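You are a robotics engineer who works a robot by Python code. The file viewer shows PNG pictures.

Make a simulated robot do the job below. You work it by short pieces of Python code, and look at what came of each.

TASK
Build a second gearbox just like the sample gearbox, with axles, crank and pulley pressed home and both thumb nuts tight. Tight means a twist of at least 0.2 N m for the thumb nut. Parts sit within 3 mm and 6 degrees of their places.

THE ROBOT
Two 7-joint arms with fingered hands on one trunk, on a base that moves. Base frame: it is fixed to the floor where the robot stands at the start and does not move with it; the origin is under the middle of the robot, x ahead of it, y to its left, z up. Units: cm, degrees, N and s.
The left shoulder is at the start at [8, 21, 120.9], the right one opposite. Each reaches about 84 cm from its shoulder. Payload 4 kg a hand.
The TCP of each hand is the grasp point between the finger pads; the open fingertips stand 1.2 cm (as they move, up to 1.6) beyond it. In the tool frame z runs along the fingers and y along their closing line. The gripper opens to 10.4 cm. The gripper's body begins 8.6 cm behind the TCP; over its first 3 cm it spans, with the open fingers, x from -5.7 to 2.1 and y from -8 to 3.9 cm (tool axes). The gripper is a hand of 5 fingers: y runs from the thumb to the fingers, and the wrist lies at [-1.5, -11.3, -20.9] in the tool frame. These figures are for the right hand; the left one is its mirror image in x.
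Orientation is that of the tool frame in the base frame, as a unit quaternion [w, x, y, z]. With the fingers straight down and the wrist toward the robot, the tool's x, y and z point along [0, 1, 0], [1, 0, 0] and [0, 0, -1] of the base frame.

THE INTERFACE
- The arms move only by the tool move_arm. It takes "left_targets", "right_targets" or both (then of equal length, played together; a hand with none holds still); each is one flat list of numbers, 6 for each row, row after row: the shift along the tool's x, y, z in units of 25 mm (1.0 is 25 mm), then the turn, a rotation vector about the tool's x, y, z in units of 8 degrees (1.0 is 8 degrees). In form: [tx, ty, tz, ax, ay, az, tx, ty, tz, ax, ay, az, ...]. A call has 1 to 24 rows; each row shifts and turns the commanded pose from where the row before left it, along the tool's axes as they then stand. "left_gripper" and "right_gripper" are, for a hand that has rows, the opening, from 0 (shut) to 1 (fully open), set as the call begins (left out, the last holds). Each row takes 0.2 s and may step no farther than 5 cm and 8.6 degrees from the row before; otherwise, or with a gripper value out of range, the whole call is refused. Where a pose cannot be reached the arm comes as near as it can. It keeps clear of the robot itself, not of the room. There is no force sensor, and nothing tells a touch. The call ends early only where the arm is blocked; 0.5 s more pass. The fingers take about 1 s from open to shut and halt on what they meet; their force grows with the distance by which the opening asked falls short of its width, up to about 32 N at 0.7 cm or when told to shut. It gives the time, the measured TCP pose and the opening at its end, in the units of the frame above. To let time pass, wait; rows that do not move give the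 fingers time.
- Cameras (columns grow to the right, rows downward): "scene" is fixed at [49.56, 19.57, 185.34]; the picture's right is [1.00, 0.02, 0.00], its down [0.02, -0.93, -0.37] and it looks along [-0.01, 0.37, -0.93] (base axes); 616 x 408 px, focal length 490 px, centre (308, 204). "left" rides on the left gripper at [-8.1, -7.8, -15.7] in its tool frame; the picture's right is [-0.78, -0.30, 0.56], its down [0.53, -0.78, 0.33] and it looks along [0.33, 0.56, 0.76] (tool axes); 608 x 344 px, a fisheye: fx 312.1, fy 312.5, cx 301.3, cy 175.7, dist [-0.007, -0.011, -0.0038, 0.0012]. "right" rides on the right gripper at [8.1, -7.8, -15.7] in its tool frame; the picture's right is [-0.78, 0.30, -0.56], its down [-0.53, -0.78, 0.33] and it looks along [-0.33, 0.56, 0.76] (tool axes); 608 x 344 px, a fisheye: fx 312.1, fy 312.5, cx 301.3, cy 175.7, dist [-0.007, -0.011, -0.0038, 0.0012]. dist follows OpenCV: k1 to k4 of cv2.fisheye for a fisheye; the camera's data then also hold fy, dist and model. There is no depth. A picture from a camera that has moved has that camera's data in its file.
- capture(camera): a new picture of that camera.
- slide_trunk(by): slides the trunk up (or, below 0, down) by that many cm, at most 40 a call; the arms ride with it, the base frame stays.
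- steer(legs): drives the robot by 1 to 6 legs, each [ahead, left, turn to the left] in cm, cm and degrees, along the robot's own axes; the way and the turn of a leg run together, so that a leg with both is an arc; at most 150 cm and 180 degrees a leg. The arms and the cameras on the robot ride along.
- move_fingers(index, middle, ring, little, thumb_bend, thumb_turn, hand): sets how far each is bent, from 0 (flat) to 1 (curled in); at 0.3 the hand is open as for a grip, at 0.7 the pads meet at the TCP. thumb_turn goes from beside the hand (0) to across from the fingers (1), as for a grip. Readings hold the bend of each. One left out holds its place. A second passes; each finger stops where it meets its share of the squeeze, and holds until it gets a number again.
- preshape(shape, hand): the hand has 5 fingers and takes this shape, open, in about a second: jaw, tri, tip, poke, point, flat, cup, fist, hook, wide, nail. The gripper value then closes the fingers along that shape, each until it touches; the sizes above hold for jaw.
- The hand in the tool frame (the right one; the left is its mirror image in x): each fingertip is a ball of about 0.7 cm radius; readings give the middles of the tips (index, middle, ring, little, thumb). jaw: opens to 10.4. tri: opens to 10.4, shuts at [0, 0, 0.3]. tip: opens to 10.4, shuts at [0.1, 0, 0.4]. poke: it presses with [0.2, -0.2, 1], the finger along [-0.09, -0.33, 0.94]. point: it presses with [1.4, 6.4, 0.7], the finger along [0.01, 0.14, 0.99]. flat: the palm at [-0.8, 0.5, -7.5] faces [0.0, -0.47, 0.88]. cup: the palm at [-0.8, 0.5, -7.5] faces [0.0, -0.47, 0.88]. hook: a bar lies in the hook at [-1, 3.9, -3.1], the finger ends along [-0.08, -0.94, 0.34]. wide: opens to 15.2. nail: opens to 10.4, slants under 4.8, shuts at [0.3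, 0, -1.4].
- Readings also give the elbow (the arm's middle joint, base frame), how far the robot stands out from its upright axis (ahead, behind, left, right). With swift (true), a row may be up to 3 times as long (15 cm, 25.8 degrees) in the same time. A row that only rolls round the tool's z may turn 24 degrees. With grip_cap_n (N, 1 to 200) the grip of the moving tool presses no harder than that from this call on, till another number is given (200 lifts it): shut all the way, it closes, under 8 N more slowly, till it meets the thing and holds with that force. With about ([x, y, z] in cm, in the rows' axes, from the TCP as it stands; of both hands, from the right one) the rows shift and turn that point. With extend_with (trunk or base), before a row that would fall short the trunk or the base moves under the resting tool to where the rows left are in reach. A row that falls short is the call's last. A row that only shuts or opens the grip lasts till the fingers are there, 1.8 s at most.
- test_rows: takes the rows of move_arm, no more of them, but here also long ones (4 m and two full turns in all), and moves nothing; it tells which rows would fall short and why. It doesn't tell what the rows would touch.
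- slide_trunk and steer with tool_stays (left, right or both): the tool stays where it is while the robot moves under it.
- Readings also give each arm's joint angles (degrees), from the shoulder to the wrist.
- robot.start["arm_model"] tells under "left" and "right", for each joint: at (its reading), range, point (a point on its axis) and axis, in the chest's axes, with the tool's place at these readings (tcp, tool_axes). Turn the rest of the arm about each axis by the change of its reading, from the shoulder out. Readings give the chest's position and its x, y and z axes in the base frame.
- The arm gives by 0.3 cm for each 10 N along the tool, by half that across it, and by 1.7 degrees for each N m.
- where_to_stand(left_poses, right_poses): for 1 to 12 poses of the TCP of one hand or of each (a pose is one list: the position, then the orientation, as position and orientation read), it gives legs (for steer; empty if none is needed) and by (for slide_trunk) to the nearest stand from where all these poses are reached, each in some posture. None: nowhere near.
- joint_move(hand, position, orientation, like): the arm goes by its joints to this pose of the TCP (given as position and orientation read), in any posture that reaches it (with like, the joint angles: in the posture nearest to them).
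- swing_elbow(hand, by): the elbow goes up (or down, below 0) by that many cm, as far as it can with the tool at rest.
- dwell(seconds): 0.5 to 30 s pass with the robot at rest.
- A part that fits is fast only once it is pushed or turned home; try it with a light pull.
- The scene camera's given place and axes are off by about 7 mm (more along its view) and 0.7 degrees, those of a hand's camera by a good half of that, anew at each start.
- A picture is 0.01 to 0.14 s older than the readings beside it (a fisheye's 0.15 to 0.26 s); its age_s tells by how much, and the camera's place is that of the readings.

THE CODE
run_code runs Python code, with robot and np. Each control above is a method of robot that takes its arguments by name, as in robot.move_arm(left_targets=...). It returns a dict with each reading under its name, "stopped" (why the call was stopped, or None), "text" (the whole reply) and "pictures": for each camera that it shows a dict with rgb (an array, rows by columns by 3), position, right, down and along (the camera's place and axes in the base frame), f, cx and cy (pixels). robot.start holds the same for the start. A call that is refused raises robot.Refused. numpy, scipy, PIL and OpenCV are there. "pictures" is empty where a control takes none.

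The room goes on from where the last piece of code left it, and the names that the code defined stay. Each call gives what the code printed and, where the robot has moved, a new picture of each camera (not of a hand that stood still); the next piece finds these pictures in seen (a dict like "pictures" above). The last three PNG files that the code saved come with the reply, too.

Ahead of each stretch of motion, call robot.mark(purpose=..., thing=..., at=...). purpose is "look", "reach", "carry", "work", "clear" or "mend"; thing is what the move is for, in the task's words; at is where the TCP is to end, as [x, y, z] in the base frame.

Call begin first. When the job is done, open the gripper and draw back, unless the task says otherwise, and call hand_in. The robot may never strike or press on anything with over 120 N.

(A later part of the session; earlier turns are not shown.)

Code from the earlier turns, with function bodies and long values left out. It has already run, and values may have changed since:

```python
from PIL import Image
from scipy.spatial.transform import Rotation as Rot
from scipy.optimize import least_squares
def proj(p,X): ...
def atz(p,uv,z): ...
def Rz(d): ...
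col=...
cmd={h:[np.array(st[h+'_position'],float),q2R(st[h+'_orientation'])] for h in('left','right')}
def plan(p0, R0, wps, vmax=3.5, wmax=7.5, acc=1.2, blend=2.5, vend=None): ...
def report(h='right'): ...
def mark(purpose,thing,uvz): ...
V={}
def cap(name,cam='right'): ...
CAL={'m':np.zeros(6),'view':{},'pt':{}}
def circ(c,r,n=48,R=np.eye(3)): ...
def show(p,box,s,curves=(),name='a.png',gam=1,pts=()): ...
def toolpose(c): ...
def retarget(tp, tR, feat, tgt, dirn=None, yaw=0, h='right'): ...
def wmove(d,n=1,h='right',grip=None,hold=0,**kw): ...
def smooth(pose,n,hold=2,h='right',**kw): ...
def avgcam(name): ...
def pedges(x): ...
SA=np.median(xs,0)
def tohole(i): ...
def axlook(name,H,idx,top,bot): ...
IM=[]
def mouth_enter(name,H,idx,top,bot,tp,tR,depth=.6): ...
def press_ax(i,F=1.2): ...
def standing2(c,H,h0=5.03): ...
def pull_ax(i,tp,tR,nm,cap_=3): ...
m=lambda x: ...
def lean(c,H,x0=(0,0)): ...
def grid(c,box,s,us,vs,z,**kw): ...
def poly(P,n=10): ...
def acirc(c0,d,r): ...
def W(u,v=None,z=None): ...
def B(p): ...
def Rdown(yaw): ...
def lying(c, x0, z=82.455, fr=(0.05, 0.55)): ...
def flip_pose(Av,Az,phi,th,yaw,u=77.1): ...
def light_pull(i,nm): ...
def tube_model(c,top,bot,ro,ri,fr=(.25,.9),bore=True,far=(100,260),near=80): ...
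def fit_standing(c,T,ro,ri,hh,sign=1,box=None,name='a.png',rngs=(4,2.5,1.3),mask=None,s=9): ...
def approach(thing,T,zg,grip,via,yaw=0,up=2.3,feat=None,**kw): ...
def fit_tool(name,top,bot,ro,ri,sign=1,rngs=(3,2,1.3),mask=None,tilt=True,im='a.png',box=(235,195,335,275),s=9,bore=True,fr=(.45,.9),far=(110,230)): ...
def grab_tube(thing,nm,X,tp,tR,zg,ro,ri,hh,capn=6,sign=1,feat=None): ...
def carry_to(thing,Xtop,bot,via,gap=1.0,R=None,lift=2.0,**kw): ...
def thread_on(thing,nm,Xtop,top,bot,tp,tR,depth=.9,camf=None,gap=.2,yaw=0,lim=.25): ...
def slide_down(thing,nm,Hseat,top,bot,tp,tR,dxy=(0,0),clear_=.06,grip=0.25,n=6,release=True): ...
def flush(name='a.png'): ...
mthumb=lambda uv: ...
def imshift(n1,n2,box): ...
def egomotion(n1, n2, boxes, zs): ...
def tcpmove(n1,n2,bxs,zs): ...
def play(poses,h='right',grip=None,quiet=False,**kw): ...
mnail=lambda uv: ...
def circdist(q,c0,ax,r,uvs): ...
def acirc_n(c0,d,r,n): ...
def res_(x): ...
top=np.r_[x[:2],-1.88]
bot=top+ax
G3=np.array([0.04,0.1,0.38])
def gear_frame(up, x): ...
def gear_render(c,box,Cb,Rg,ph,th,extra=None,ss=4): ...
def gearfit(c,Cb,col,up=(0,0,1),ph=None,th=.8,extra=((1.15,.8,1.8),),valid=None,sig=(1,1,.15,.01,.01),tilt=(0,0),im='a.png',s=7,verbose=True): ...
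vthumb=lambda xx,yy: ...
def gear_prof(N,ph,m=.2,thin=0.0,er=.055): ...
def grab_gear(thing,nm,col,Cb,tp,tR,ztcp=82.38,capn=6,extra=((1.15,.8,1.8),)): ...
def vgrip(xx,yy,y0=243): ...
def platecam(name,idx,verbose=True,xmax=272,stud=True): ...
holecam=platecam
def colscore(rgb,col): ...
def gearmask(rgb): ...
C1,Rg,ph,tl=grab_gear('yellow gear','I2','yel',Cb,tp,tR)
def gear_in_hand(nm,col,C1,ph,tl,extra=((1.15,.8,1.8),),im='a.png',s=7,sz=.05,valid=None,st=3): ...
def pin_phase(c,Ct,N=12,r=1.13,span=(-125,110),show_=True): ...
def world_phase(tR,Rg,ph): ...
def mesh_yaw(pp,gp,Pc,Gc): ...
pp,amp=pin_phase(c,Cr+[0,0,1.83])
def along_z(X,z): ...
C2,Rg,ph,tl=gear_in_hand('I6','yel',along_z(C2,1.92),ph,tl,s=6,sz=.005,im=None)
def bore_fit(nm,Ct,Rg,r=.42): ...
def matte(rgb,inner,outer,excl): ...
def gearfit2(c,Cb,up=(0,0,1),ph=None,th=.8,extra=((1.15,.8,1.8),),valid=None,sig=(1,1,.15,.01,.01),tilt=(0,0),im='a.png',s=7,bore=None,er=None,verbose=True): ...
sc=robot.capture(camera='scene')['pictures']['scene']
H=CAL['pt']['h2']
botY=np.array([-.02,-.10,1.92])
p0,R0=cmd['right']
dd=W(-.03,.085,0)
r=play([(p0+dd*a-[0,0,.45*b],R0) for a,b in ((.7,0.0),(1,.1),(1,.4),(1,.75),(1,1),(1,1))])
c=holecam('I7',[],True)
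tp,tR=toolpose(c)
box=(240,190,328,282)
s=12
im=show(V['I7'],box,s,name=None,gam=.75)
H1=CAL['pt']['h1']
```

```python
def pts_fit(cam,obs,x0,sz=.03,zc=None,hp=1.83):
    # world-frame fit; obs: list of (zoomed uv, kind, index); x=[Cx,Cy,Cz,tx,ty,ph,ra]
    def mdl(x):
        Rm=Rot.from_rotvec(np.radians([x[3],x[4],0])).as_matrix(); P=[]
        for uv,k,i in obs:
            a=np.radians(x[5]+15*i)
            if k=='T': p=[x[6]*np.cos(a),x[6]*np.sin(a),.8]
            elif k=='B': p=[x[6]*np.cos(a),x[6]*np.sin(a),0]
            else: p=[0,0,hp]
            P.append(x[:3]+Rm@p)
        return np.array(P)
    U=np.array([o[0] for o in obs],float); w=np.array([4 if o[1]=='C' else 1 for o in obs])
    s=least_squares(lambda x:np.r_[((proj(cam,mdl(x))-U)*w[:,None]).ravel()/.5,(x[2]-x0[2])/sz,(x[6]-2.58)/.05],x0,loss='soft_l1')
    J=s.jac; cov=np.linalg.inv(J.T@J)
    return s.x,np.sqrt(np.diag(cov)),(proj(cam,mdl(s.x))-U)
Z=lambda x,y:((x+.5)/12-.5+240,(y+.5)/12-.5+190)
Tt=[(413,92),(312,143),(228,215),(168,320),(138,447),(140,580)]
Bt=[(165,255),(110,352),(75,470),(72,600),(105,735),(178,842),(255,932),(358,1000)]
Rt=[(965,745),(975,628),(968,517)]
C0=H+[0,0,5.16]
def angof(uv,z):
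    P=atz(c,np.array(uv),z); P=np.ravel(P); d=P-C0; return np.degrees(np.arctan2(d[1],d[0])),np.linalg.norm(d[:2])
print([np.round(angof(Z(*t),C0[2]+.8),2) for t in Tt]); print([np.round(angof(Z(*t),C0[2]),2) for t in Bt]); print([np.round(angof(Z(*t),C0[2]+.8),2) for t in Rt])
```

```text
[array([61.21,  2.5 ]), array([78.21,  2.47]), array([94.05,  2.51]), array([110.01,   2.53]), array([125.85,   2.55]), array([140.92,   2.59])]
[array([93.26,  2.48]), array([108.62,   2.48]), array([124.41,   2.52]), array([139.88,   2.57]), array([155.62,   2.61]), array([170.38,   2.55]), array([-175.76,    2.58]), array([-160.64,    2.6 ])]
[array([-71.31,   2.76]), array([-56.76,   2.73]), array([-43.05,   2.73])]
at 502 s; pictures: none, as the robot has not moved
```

```python
obs=[(Z(*t),'T',i) for i,t in enumerate(Tt)]+[(Z(*t),'B',i+2) for i,t in enumerate(Bt)]+[(Z(*t),'T',15+i) for i,t in enumerate(Rt)]+[(Z(699,508),'C',0)]
for sz in (.03,1):
    x,sd,res=pts_fit(c,obs,np.r_[C0,0,0,64,2.58],sz=sz)
    print(B(x[:3]-(H+[0,0,5.2])),'tilt',x[3:5],'ph',x[5],'ra',x[6],'sd',sd); print(res.T.round(1))
x,sd,res=pts_fit(c,obs,np.r_[C0,0,0,64,2.58],sz=.03)
Rm=Rot.from_rotvec(np.radians([x[3],x[4],0])).as_matrix(); print('up uvz',B(Rm[:,2]),'tool',tR.T@(x[:3]-tp),tR.T@Rm[:,2])
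gp=gear_prof(24,x[5],er=0.02); gp=np.r_[gp,gp[:1]]
show(c,box,12,[x[:3]+gp@Rm.T,x[:3]+(gp+[0,0,.8])@Rm.T,circ(x[:3]+Rm[:,2]*1.83,.42,R=Rm),circ(x[:3],.42,R=Rm),circ(H+[0,0,5.2],.28)],gam=.75)
```

```text
[-0.005 -0.115 -0.033] tilt [-0.235 -2.108] ph 63.57339615809593 ra 2.5979551030611594 sd [0.026 0.018 0.031 0.654 0.783 0.359 0.016]
[[-0.4  0.   0.3  0.4  0.4  0.4 -0.  -0.2  0.2  0.5  0.5 -0.3  0.4  0.4 -0.4  0.2  0.1 -0.6]
 [-0.2 -0.5 -0.1 -0.2 -0.4 -0.4 -0.3  0.1  0.2  0.1 -0.5  0.3  0.7  0.6 -0.1  0.2 -0.3  0. ]]
[-0.338  0.286  0.708] tilt [-0.117 -2.579] ph 63.62285121445865 ra 2.4761658011053895 sd [0.213 0.116 0.345 0.559 0.786 0.336 0.064]
[[-0.2  0.2  0.4  0.5  0.4  0.4 -0.2 -0.4  0.   0.3  0.3 -0.6  0.2  0.1 -0.4  0.3  0.2 -0.1]
 [-0.2 -0.5 -0.  -0.1 -0.4 -0.3 -0.2  0.2  0.3  0.2 -0.4  0.3  0.7  0.5 -0.1  0.2 -0.3  0. ]]
up uvz [-0.033  0.018  0.999] tool [-0.048 -0.089  1.915] [ 0.001  0.005 -1.   ]
at 502 s; pictures: a.png
```

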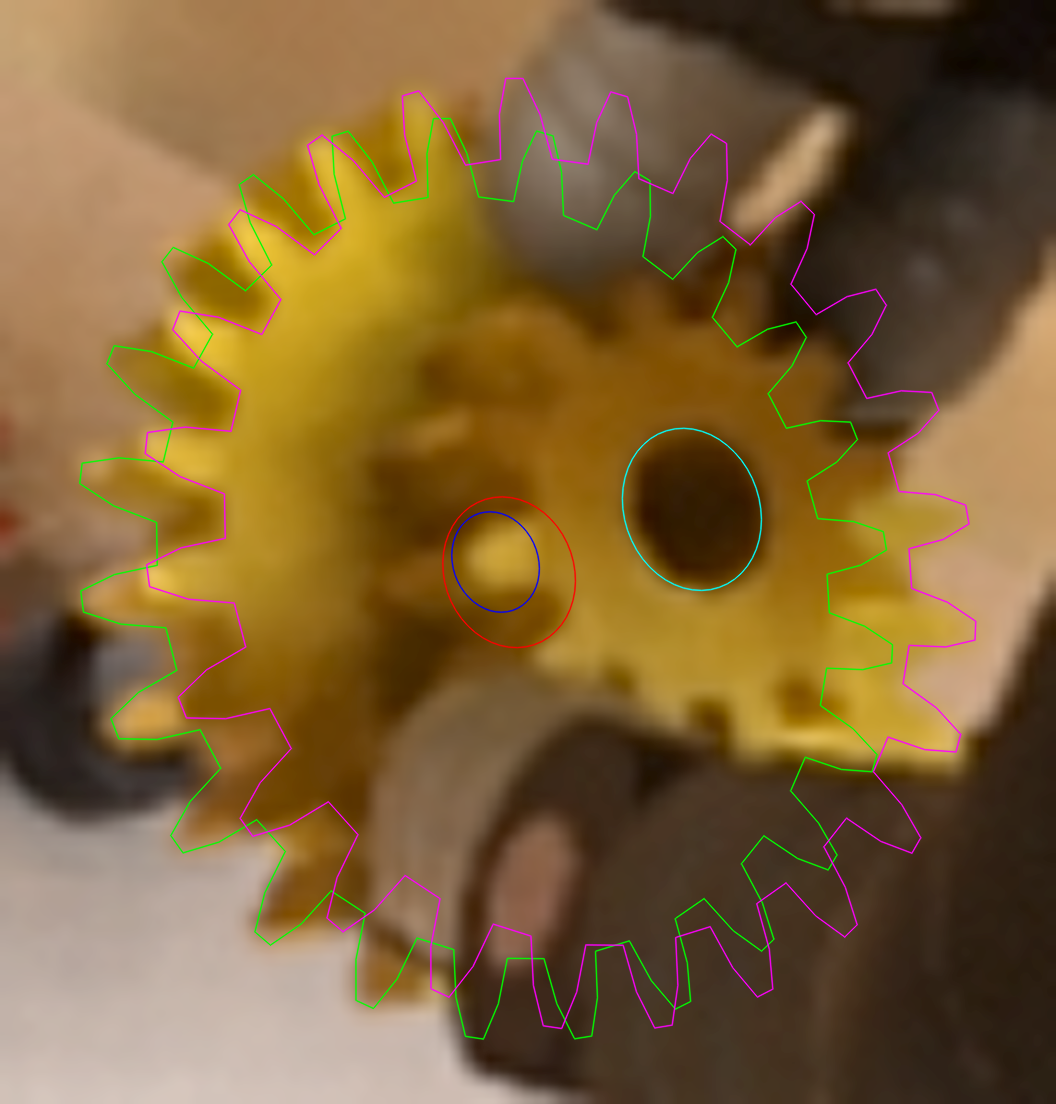

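```python
botY=tR.T@(x[:3]-tp); phY=x[5]; tR_phY=tR.copy()
p0,R0=cmd['right']; dd=W(.02,.17,0)
mark('carry','yellow gear',B(p0+dd))
r=play([(p0+dd*a+[0,0,b],R0) for a,b in ((.4,0.08),(.8,.08),(1,0),(1,0))]); print(r['right_fingertips'][0],r['right_fingertips'][4])
cap('I8'); c=holecam('I8',[],True); tp,tR=toolpose(c); print('in',B(tp+tR@botY-(H+[0,0,5.2])))
print(imshift('I7','I8',(282,218,316,246)))
show(c,box,10,[circ(H+[0,0,5.2],.28)],name='a.png',gam=.75)
```

```text
t=503.0 right uvz [86.927 62.778 88.69 ] err [ 0.102 -0.251  0.177] rot err [ 0.146 -0.26   0.043] gap 1.83 stopped None
[0.87, 1.55, 0.54] [-0.1, -1.91, 0.36]
platecam I8 [ 0.059  0.006  0.013 -0.041  0.055  0.051] med 0.10 n 47
in [-0.016  0.054 -0.191]
[ 0.    -0.103]
at 503 s; pictures: scene, a.png
```

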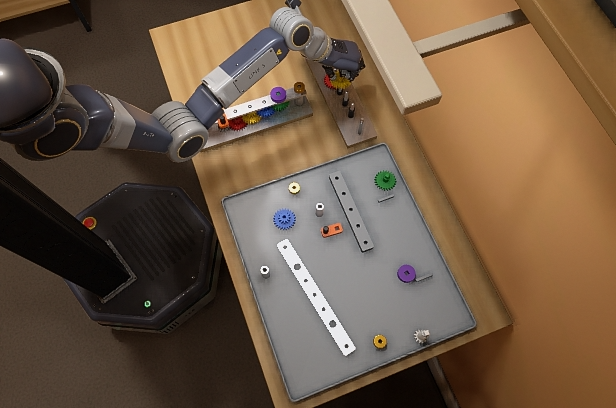

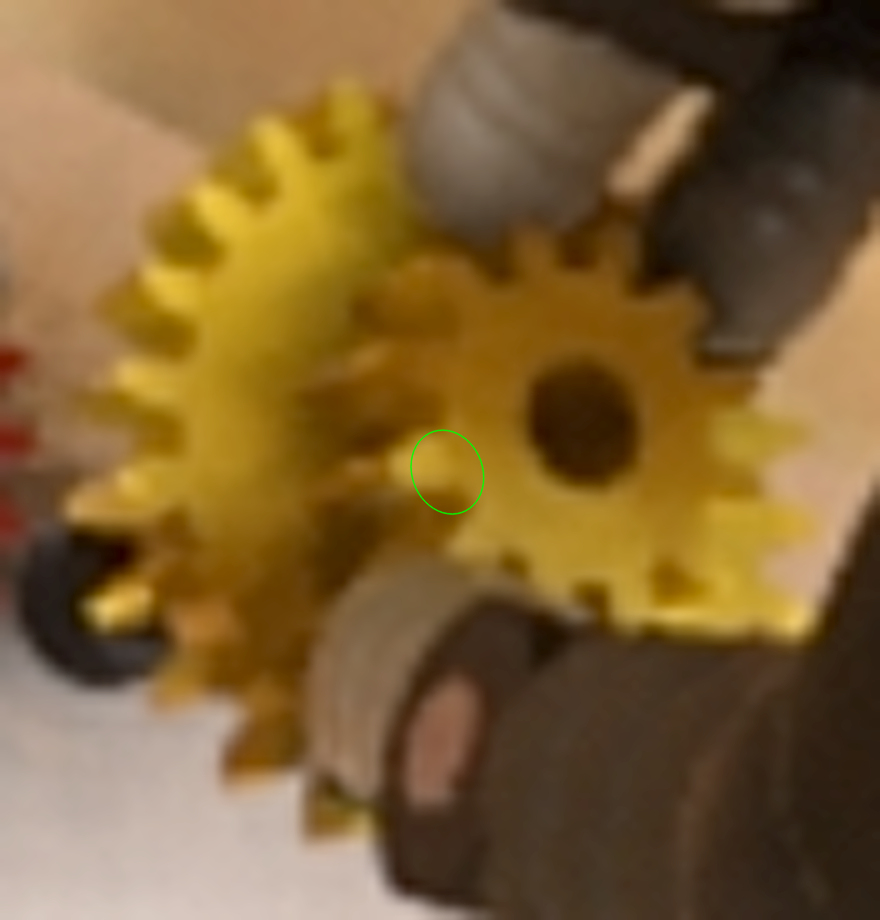

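```python
def yawof(R): d=R[:,1]; return np.degrees(np.arctan2(d[1],d[0]))
gpw=phY+yawof(tR)-yawof(tR_phY); my=mesh_yaw(pp,gpw,H1,H); print(gpw,my)
axY=np.array([0,-.005,1.])
Xb=tp+tR@botY
tgt=np.r_[Xb[:2]*.5+H[:2]*.5,Xb[2]-.9]
pz=retarget(tp,tR,botY,tgt,axY,my*.5); mark('carry','yellow gear',B(pz[0])); r=smooth(pz,5,hold=1); print(r['right_fingertips'][0],r['right_fingertips'][4])
cap('I9'); c=holecam('I9',[],True); tp,tR=toolpose(c); print('in',B(tp+tR@botY-(H+[0,0,5.2])),B(tR@axY))
print(imshift('I8','I9',(282,218,316,246)))
show(c,(200,170,360,290),6,[circ(H+[0,0,5.2],.28)],name='a.png',gam=.75)
```

```text
63.55173930475452 -0.22924150177550473
t=504.3 right uvz [87.075 62.664 87.84 ] err [ 0.184 -0.304  0.227] rot err [ 0.182  0.015 -0.255] gap 1.89 stopped None
[0.87, 1.55, 0.54] [-0.1, -1.91, 0.36]
platecam I9 [-0.026  0.043 -0.038 -0.073 -0.042  0.02 ] med 0.10 n 51
in [-0.016  0.081 -1.028] [-0.005  0.002 -1.   ]
[ 0.521 -0.117]
at 504 s; pictures: scene, right, a.png
```

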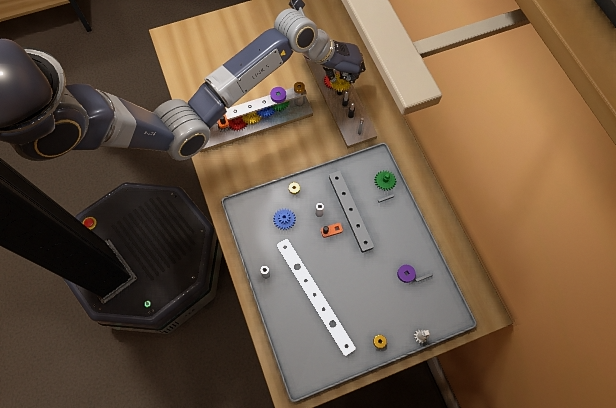

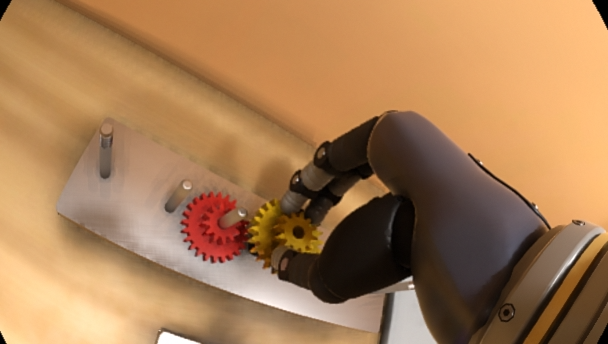

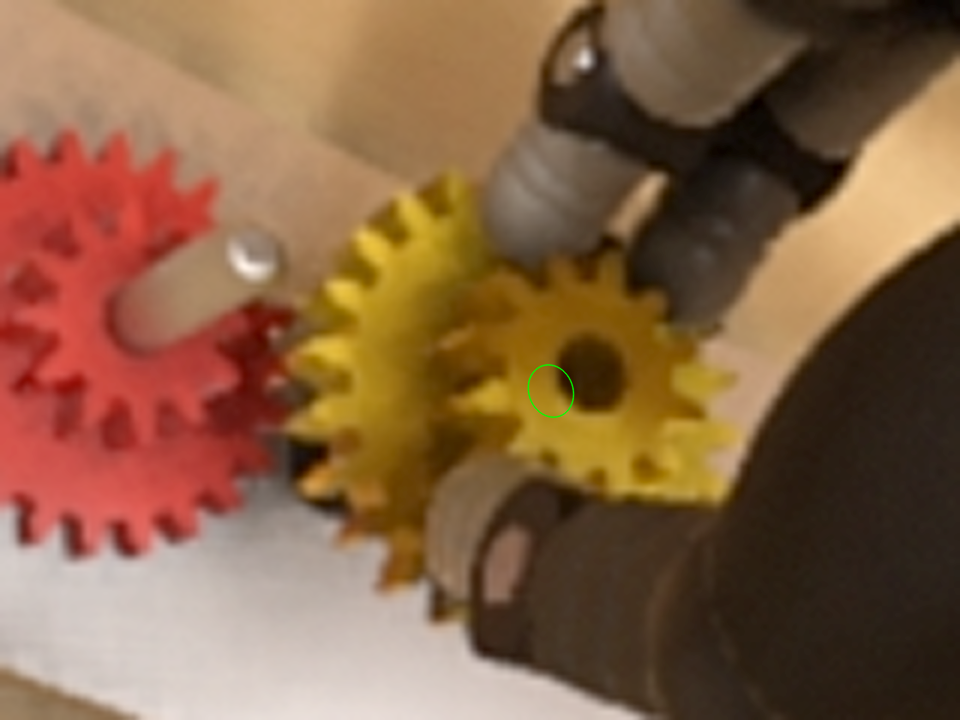

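```python
topY=botY-1.83*axY
slide_down('yellow gear','I10',H+[0,0,1.95],topY,botY,tp,tR,dxy=(.03,-.13),clear_=0,n=5,release=False)
c=holecam('I10',[],True); tp,tR=toolpose(c); print('in',B(tp+tR@botY-H),B(tR@axY))
print(imshift('I9','I10',(282,218,316,246)))
show(c,(200,170,360,290),6,[circ(H+[0,0,5.08],.39)],name='a.png',gam=.75)
```

```text
t=505.6 right uvz [87.075 62.61  85.72 ] err [ 0.154 -0.228  0.329] rot err [ 0.144 -0.142 -0.255] gap 1.89 stopped None
[0.89, 1.48, 0.4] [-0.1, -1.91, 0.36]
platecam I10 [ 0.11   0.023 -0.195 -0.053  0.036  0.074] med 0.12 n 48
in [ 0.013 -0.025  2.146] [-0.002  0.001 -1.   ]
[-2.596  0.255]
at 506 s; pictures: scene, right, a.png
```

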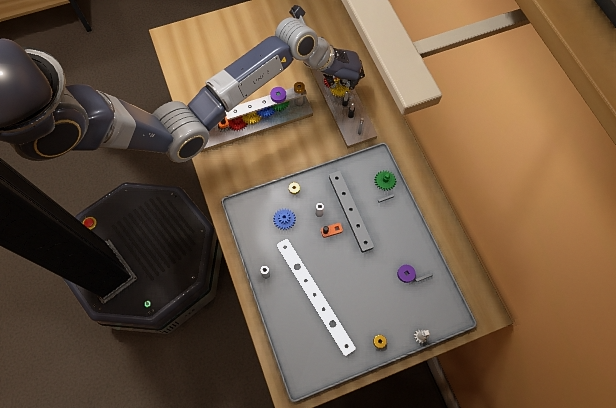

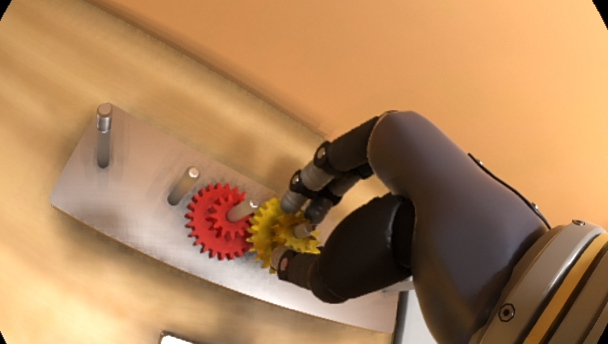

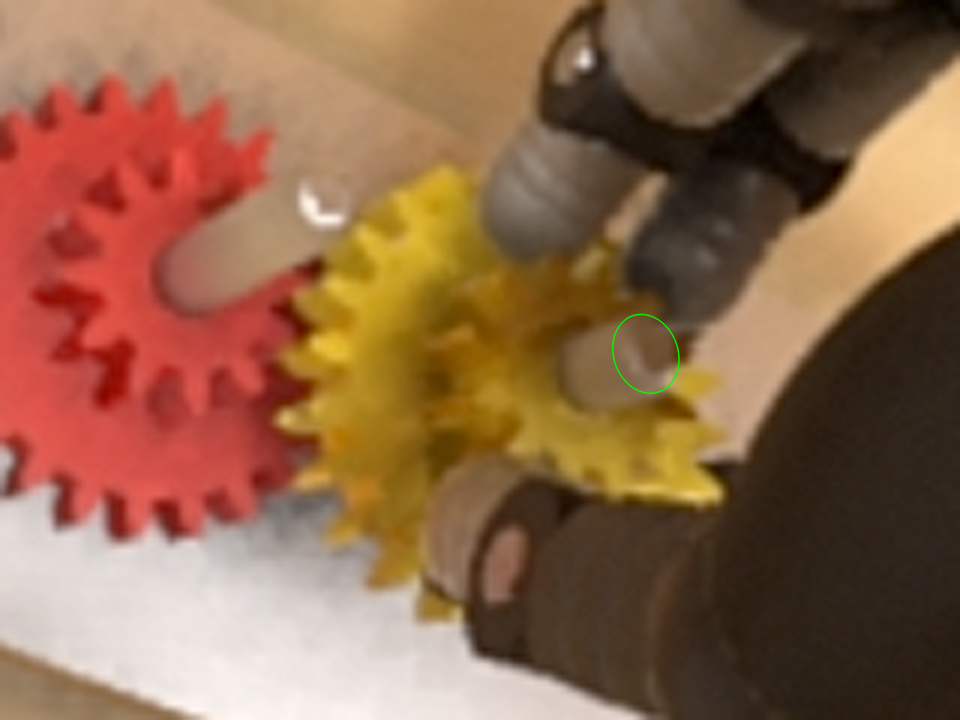

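```python
cap('I10'); c=holecam('I10',[],True); tp,tR=toolpose(c); print('in',B(tp+tR@botY-H))
slide_down('yellow gear','I11',H+[0,0,1.0],topY,botY,tp,tR,dxy=(0.02,-.03),clear_=0.05,n=5,release=False); report()
cap('I11'); c=holecam('I11',[],True); tp,tR=toolpose(c); print('in',B(tp+tR@botY-H),B(tR@axY))
show(c,(200,170,360,290),6,[circ(H+[0,0,5.08],.39)],name='a.png',gam=.75)
```

```text
platecam I10 [ 0.108  0.022 -0.192 -0.058  0.035  0.078] med 0.13 n 48
in [ 0.013 -0.024  2.143]
t=506.6 right uvz [87.179 62.655 85.47 ] err [ 0.238 -0.154  1.172] rot err [ 0.441 -0.633 -0.414] gap 2.1 stopped None
[0.85, 1.31, 0.41] [-0.01, -2.1, 0.36]
t=506.6 right uvz [87.179 62.655 85.47 ] err [ 0.238 -0.154  1.172] rot err [ 0.441 -0.633 -0.414] gap 2.1 stopped None
platecam I11 [-0.026  0.082 -0.031 -0.084 -0.053  0.005] med 0.12 n 45
in [0.149 0.012 1.788] [ 0.005  0.007 -1.   ]
at 507 s; pictures: scene, a.png
```

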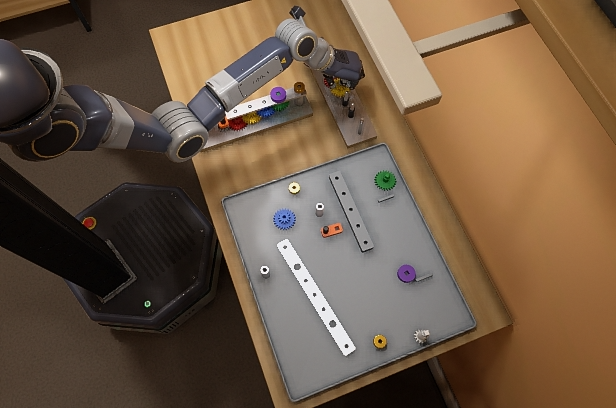

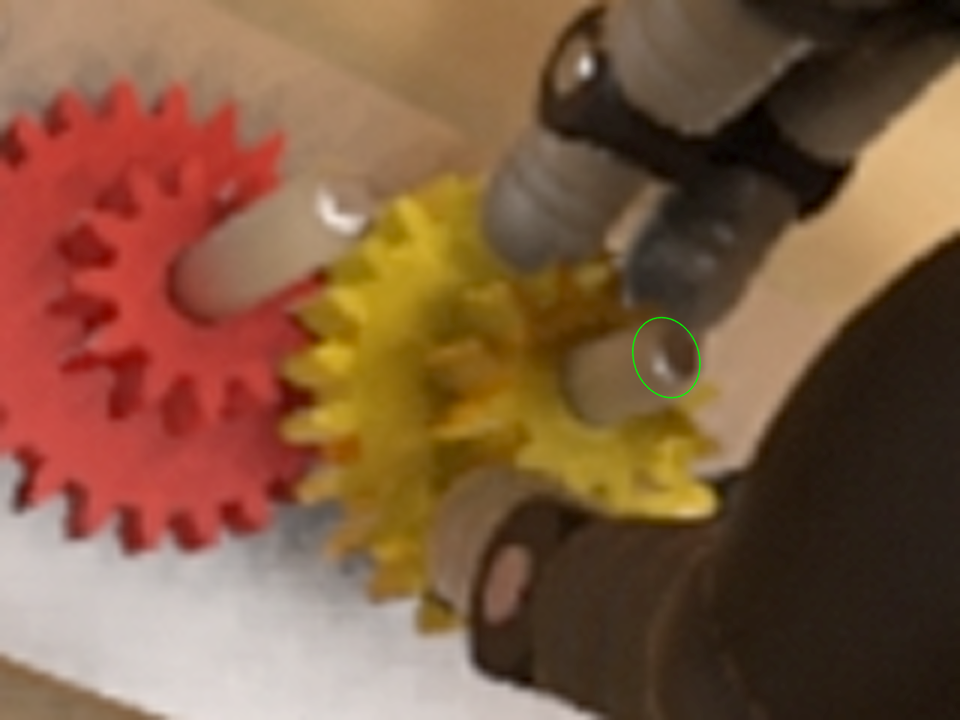

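```python
p=B(cmd['right'][0])+[0,0,.9]; mark('mend','yellow gear',p)
r=wmove((0,0,.9),2,hold=1); print(r['right_fingertips'][0],r['right_fingertips'][4])
cap('I12'); c=holecam('I12',[],True); tp,tR=toolpose(c); print('in',B(tp+tR@botY-H),B(tR@axY))
print(pin_phase(c,H1+[0,0,1.83]))
box=(200,175,328,282)
g1=gear_prof(12,pp,er=0.02); g1=np.r_[g1,g1[:1]]
gpw=phY+yawof(tR)-yawof(tR_phY); print(gpw)
g2=gear_prof(24,gpw,er=0.02); g2=np.r_[g2,g2[:1]]
show(c,box,9,[H1+[0,0,1.83]+g1,H+[0,0,1.83+.8]+g2],name='a.png',gam=.75)
show(c,box,9,[],name='b.png',gam=.75)
```

```text
t=507.3 right uvz [87.144 62.647 85.5  ] err [ 0.203 -0.161  0.302] rot err [ 0.34  -0.024 -0.415] gap 2.06 stopped None
[0.96, 1.42, 0.35] [-0.04, -1.99, 0.35]
platecam I12 [ 0.016  0.013 -0.009 -0.057  0.     0.075] med 0.10 n 50
in [0.188 0.02  1.82 ] [-0.002  0.005 -1.   ]
(np.float64(15.1294047501123), np.float64(30.306058837340938))
63.01214480406098
at 507 s; pictures: scene, a.png, b.png
```

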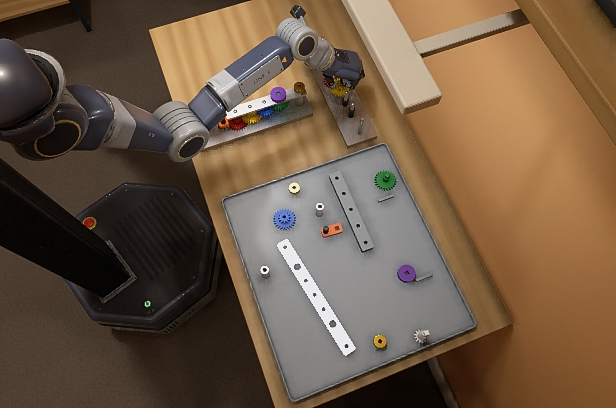

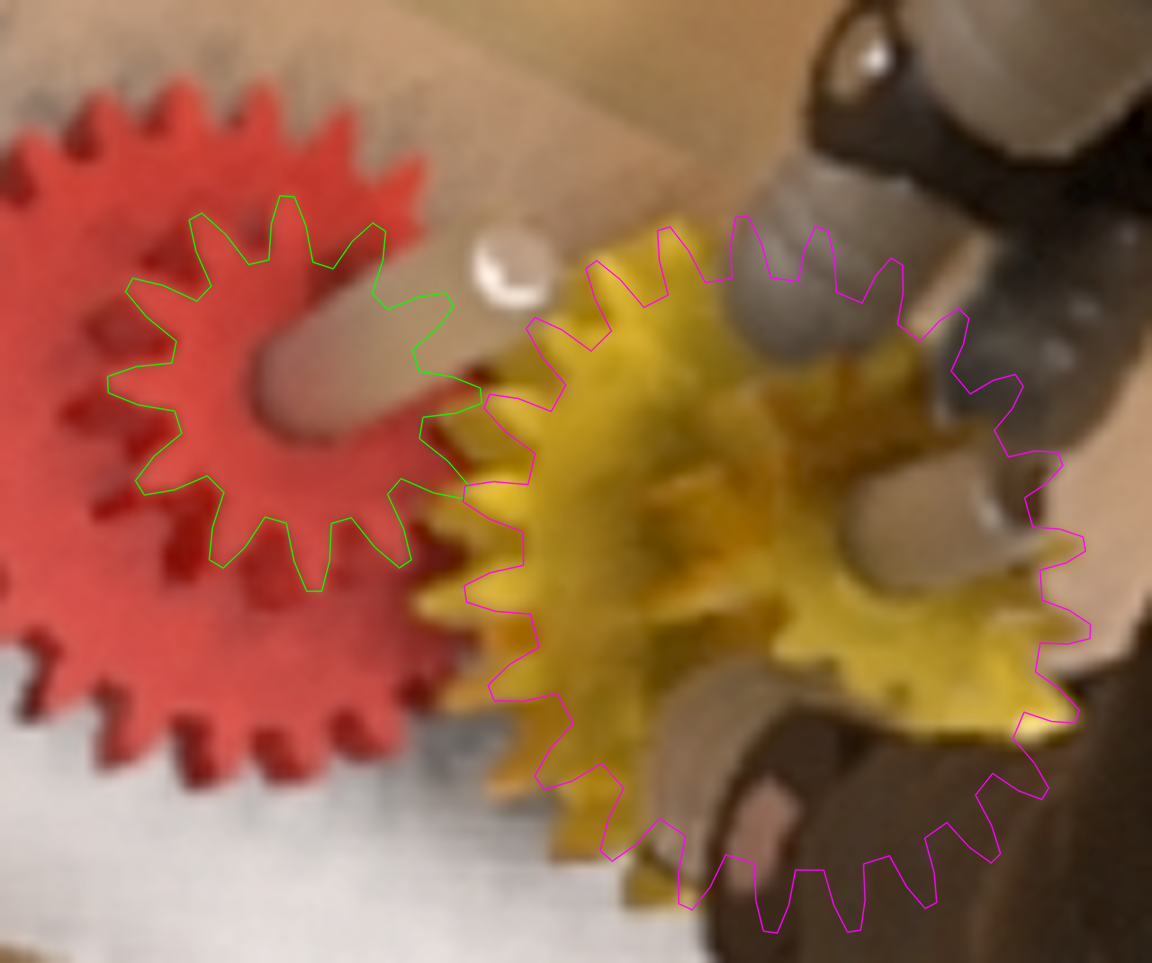

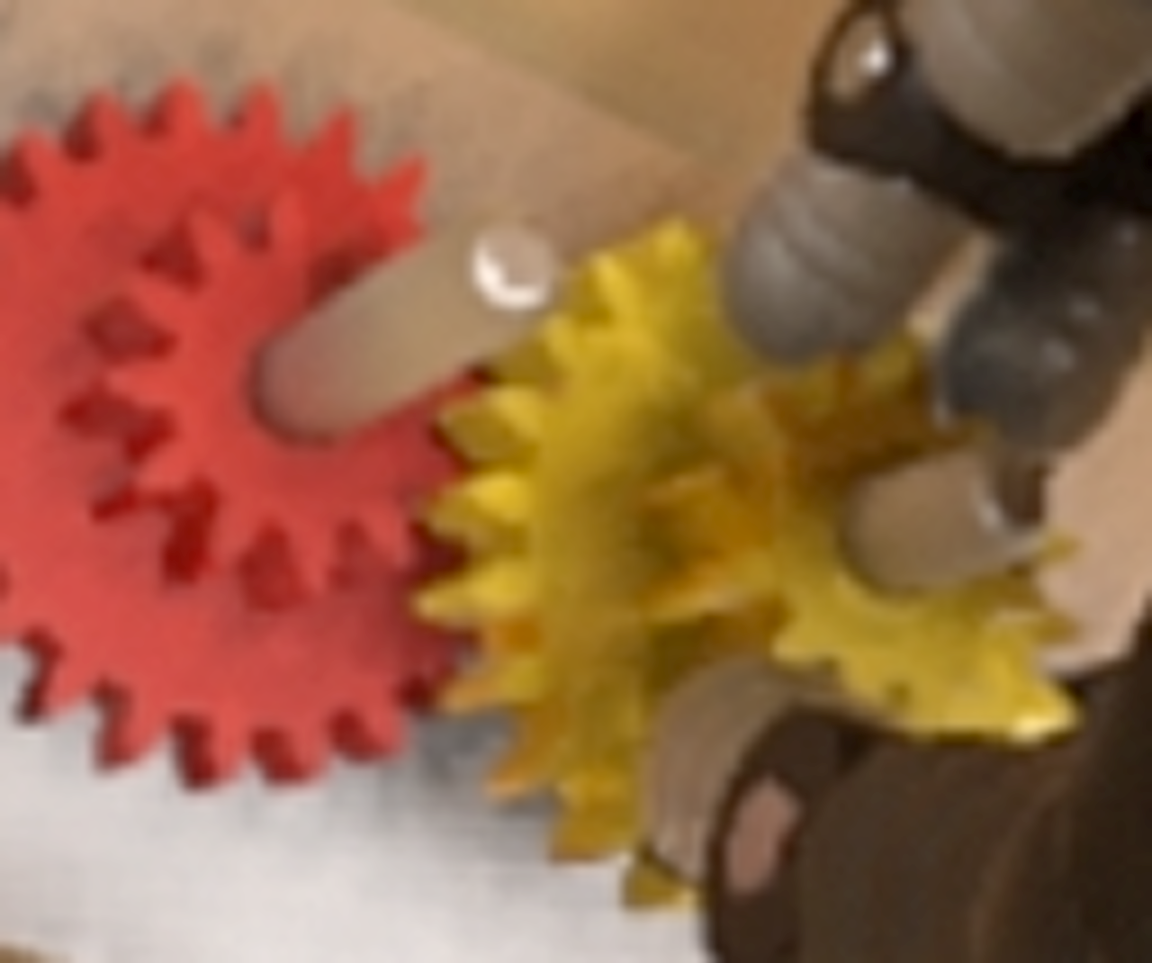

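```python
print(r['right_fingertips'])
def twist_rows(feat,seq):
    p0,R0=cmd['right']; X=p0+R0@feat; out=[]
    for a,du,dv,dz in seq:
        R=Rz(a)@R0; out.append((X+W(du,dv,dz)-R@feat,R))
    return out
bY=tR.T@(H+[0,0,1.83]-tp); print(bY)
ps=twist_rows(bY,[(1.2,-.03,-.02,-.03),(2.8,-.06,-.04,-.08),(4.2,-.08,-.05,-.12),(5,-.08,-.05,-.15),(5,-.08,-.05,-.15)])
mark('work','yellow gear',B(ps[-1][0])); r=play(ps)
cap('I13'); c=holecam('I13',[],True); tp,tR=toolpose(c); print('in',B(tp+tR@bY-H),B(tR@axY))
print(pin_phase(c,H1+[0,0,1.83]))
show(c,box,9,[],name='b.png',gam=.75)
```

```text
[[0.96, 1.42, 0.35], [-0.91, 1.61, 0.32], [-2.58, -0.39, -6.49], [-3.68, -0.49, -7.07], [-0.04, -1.99, 0.35]]
[-0.087 -0.274  1.904]
t=508.4 right uvz [86.96  62.646 85.25 ] err [ 0.106 -0.136  0.202] rot err [-0.015 -0.099 -0.007] gap 2.05 stopped None
platecam I13 [ 0.025 -0.039  0.052 -0.077  0.031  0.94 ] med 0.16 n 44
in [-0.148 -0.035  1.567] [ 0.002  0.005 -1.   ]
(np.float64(11.861376143972379), np.float64(29.95618979239029))
at 508 s; pictures: scene, right, b.png
```

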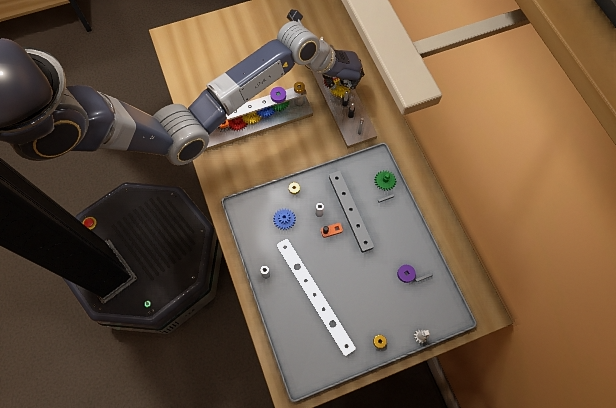

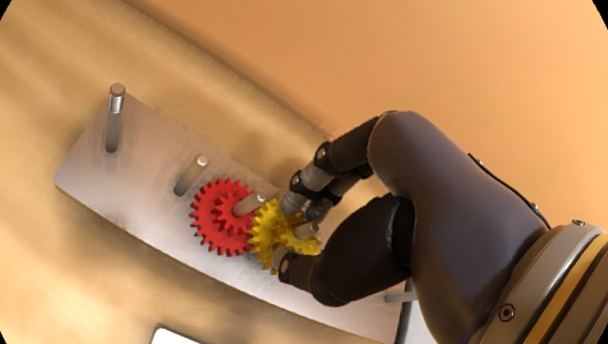

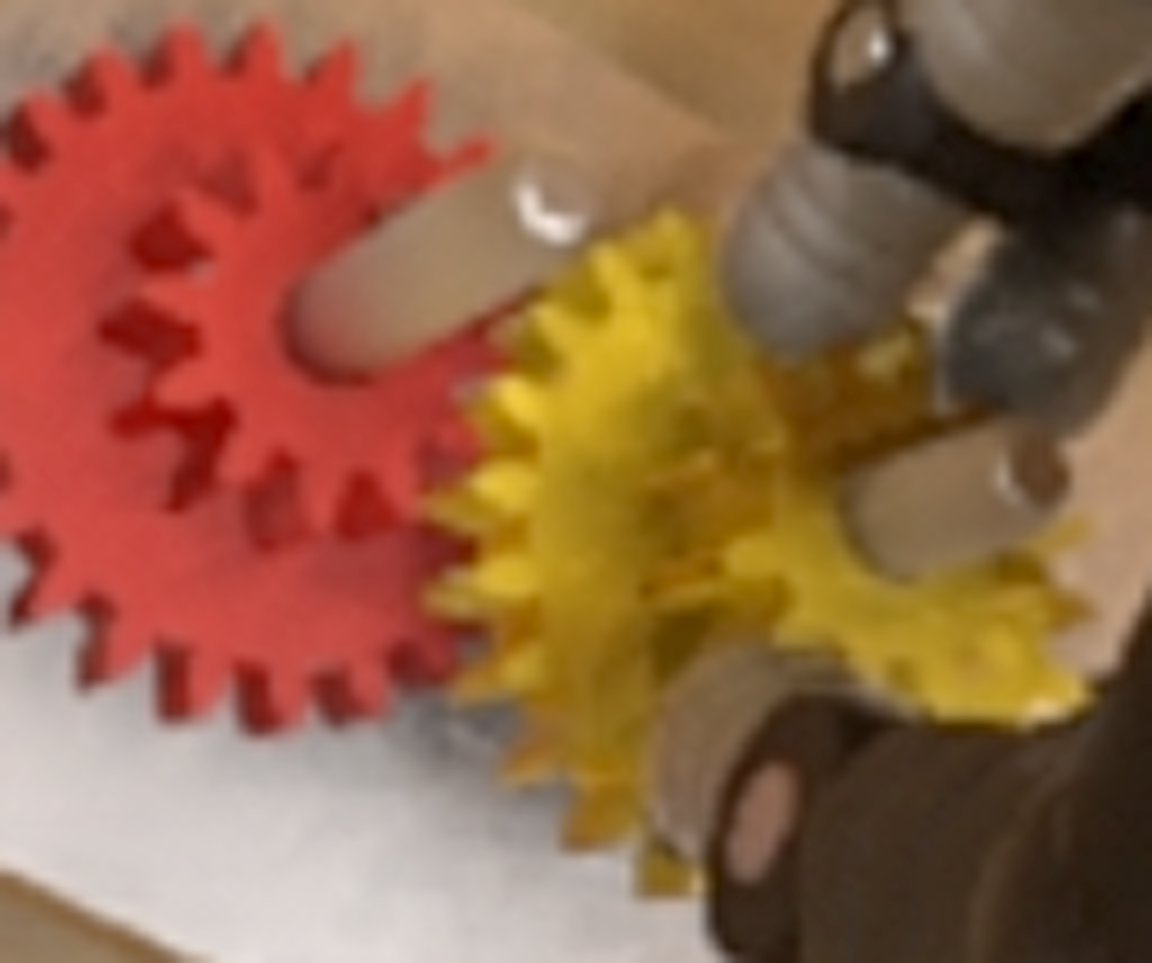

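```python
slide_down('yellow gear','I14',H+[0,0,1.0],bY-1.83*axY,bY,tp,tR,dxy=(0.05,0.0),clear_=0.03,n=3,release=False)
cap('I14'); c=holecam('I14',[],True); tp,tR=toolpose(c); print('in',B(tp+tR@bY-H),B(tR@axY))
print(pin_phase(c,H1+[0,0,1.83]))
show(c,box,9,[],name='b.png',gam=.75)
```

```text
t=509.2 right uvz [86.941 62.707 84.72 ] err [ 0.037 -0.075  0.209] rot err [ 0.017  0.06  -0.166] gap 2.06 stopped None
[0.95, 1.48, 0.37] [-0.02, -1.95, 0.26]
platecam I14 [ 0.08   0.02  -0.082 -0.023  0.012  0.046] med 0.11 n 44
in [-0.153 -0.026  1.158] [-0.005 -0.002 -1.   ]
(np.float64(8.722382889212605), np.float64(31.627657308901274))
at 509 s; pictures: scene, right, b.png
```

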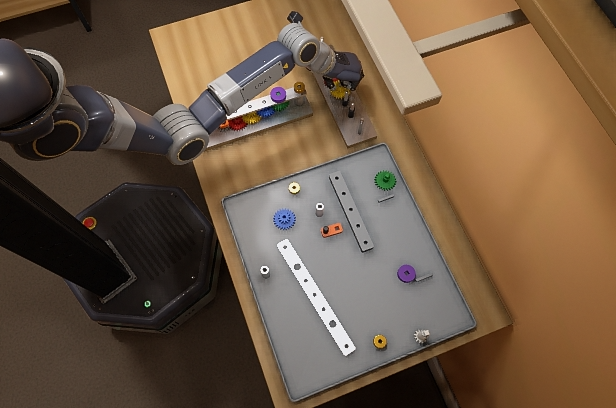

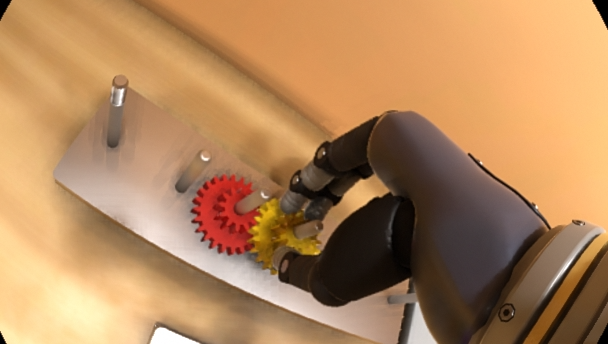

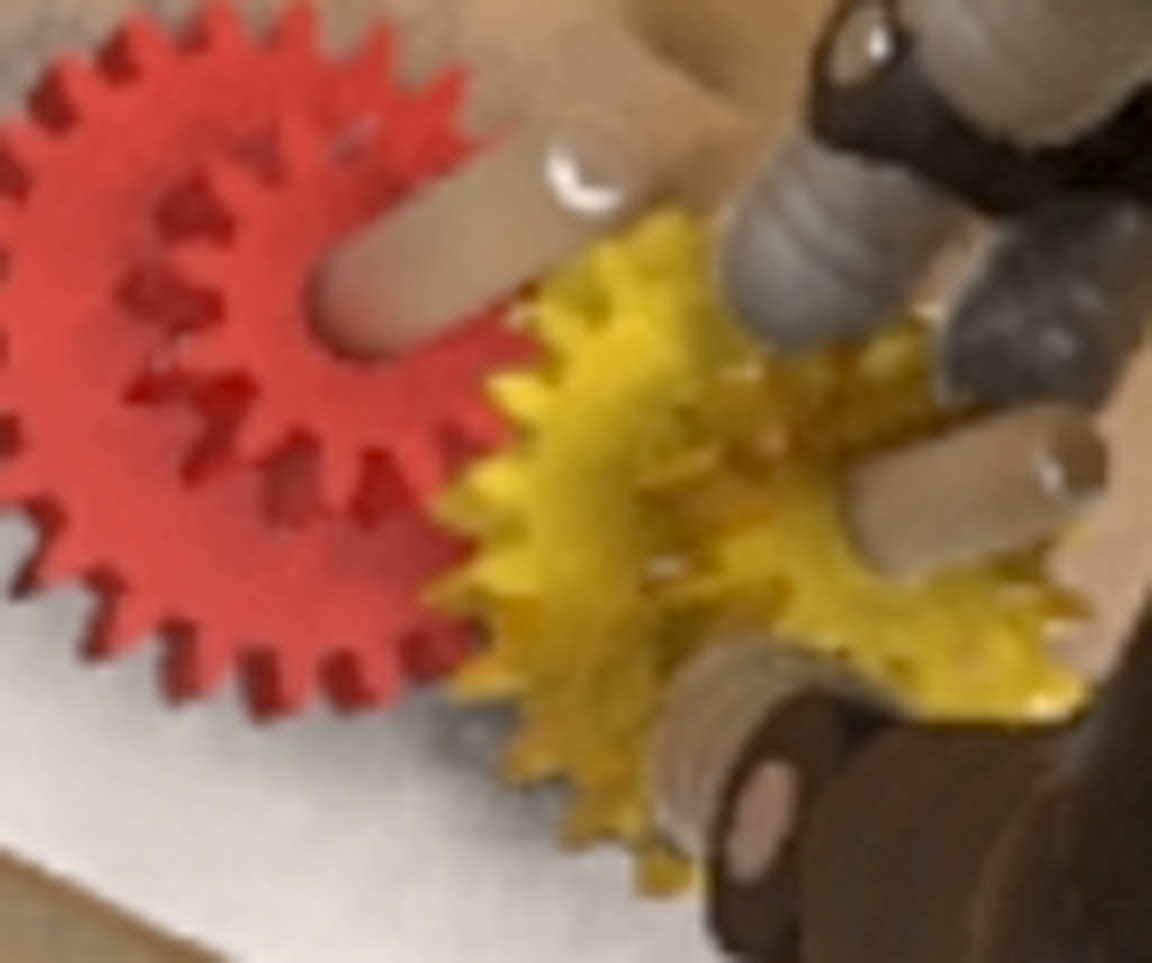

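```python
t=B(cmd['right'][0]); mark('clear','yellow gear',(t[0],t[1],89.5))
r=wmove((0,0,0),1,grip=0.37,quiet=True); cap('I15')
ps=plan(*cmd['right'],[(W(t[0],t[1],89.3),cmd['right'][1])],2.0,4,.8,vend=2.0); r=play(ps,quiet=True); cap('I16')
T=CAL['pt']['blue']
r=approach('blue gear',T,82.0,0.42,[(t[0]-1.5,t[1]-2,91.5,0),(70,44,91,0)],yaw=0,up=2.6,feat=G3)
cap('J0'); c=avgcam('J0'); tp,tR=toolpose(c)
Cb,Rg,ph,tl=gearfit(c,np.r_[T[:2],80.52],col('blue') if callable(col) else 'blue',valid=vthumb,im='a.png')
print(B(Cb),B(Cb-T),ph)
show(V['I16'],(150,150,350,300),5,name='b.png',gam=.8)
```

```text
t=515.7 right uvz [62.093 35.936 85.17 ] err [-0.008 -0.177  0.19 ] rot err [ 0.287 -0.221 -0.238] gap 4.16 stopped None
gear bottom [62.427 35.995 80.711] tilt [0. 0.] phase 11.2 rms 0.044
[62.427 35.995 80.711] [ 0.056  0.041 -1.644] 11.186560256802329
at 516 s; pictures: scene, right, a.png, b.png
```

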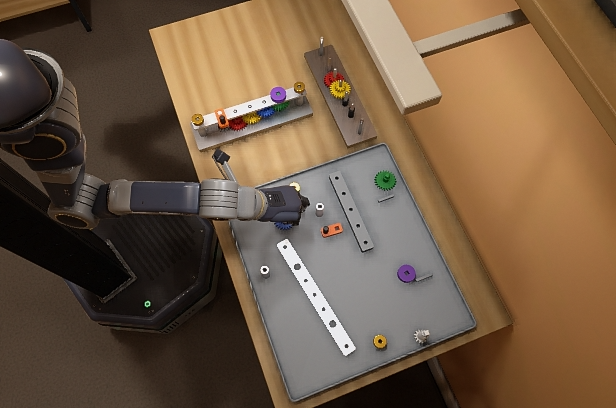

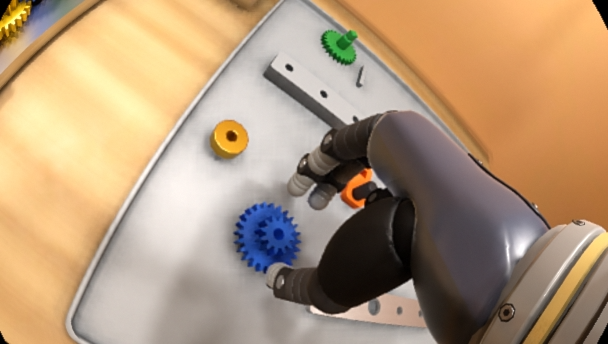

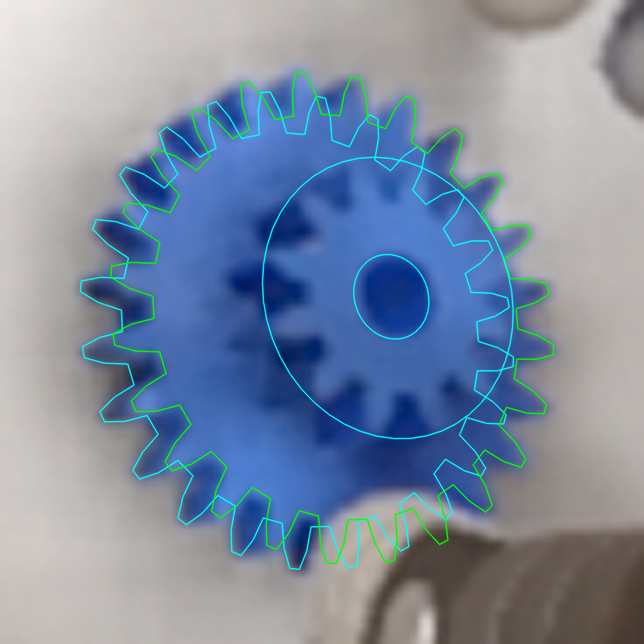

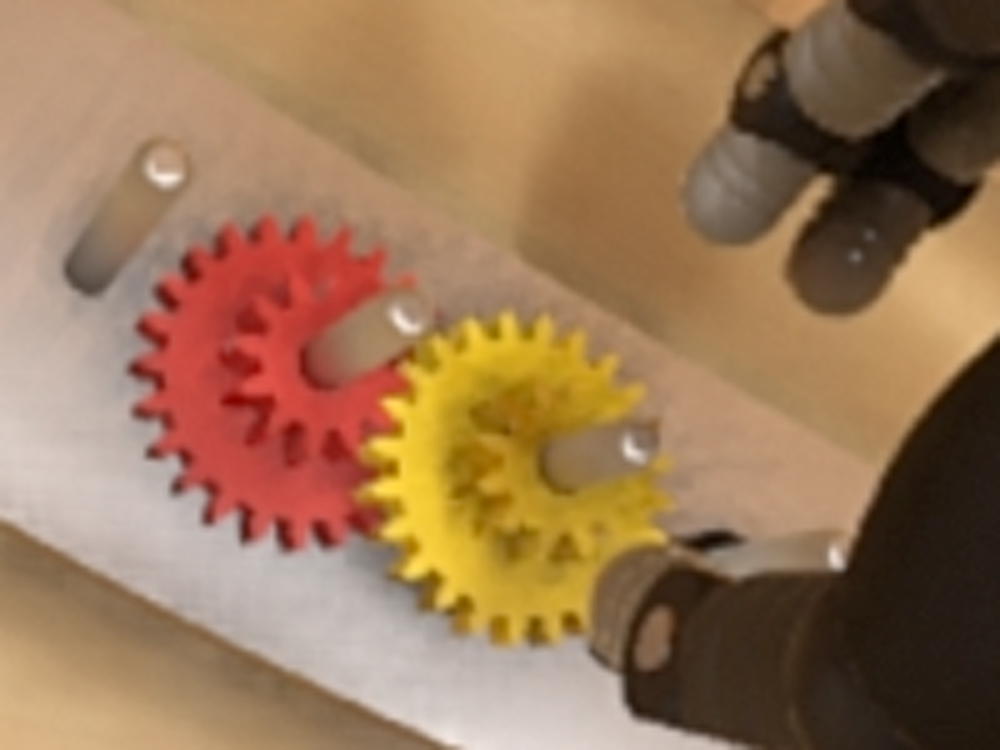

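```python
print(col, type(col))
cB=col('blue') if callable(col) else 'blue'
Cb,Rg,ph,tl=gearfit(c,np.r_[T[:2],80.52],cB,valid=vthumb,im=None,sig=(1,1,.01,.01,.01)); IM.clear()
print(B(Cb))
C1,Rg,ph,tl=grab_gear('blue gear','J1',cB,Cb,tp,tR)
print(C1,ph,tl)
```

```text
(255, 255, 0) <class 'tuple'>
gear bottom [62.504 35.93  80.528] tilt [ 0. -0.] phase 11.2 rms 0.054
[62.504 35.93  80.528]
t=517.4 right uvz [62.372 35.931 82.17 ] err [-0.005 -0.071  0.027] rot err [ 0.287 -0.221 -0.143] gap 4.16 stopped None
gear bottom [ 0.148 -0.127  1.469] tilt [-0. -0.] phase 4.6 rms 0.049
t=519.6 right uvz [62.237 35.997 82.33 ] err [ 0.019 -0.081  0.187] rot err [ 0.287 -0.221 -0.238] gap 3.01 stopped None
[[0.91, 2.17, 0.4], [-0.9, 2.53, 0.41], [-2.56, -0.64, -6.34], [-3.62, -0.83, -6.82], [-0.07, -2.6, 0.28]]
gear bottom [ 0.064 -0.136  1.595] tilt [-0. -0.] phase 9.6 rms 0.151
[ 0.064 -0.136  1.595] 9.595860460896183 [-0. -0.]
at 520 s; pictures: scene, right, a.png
```

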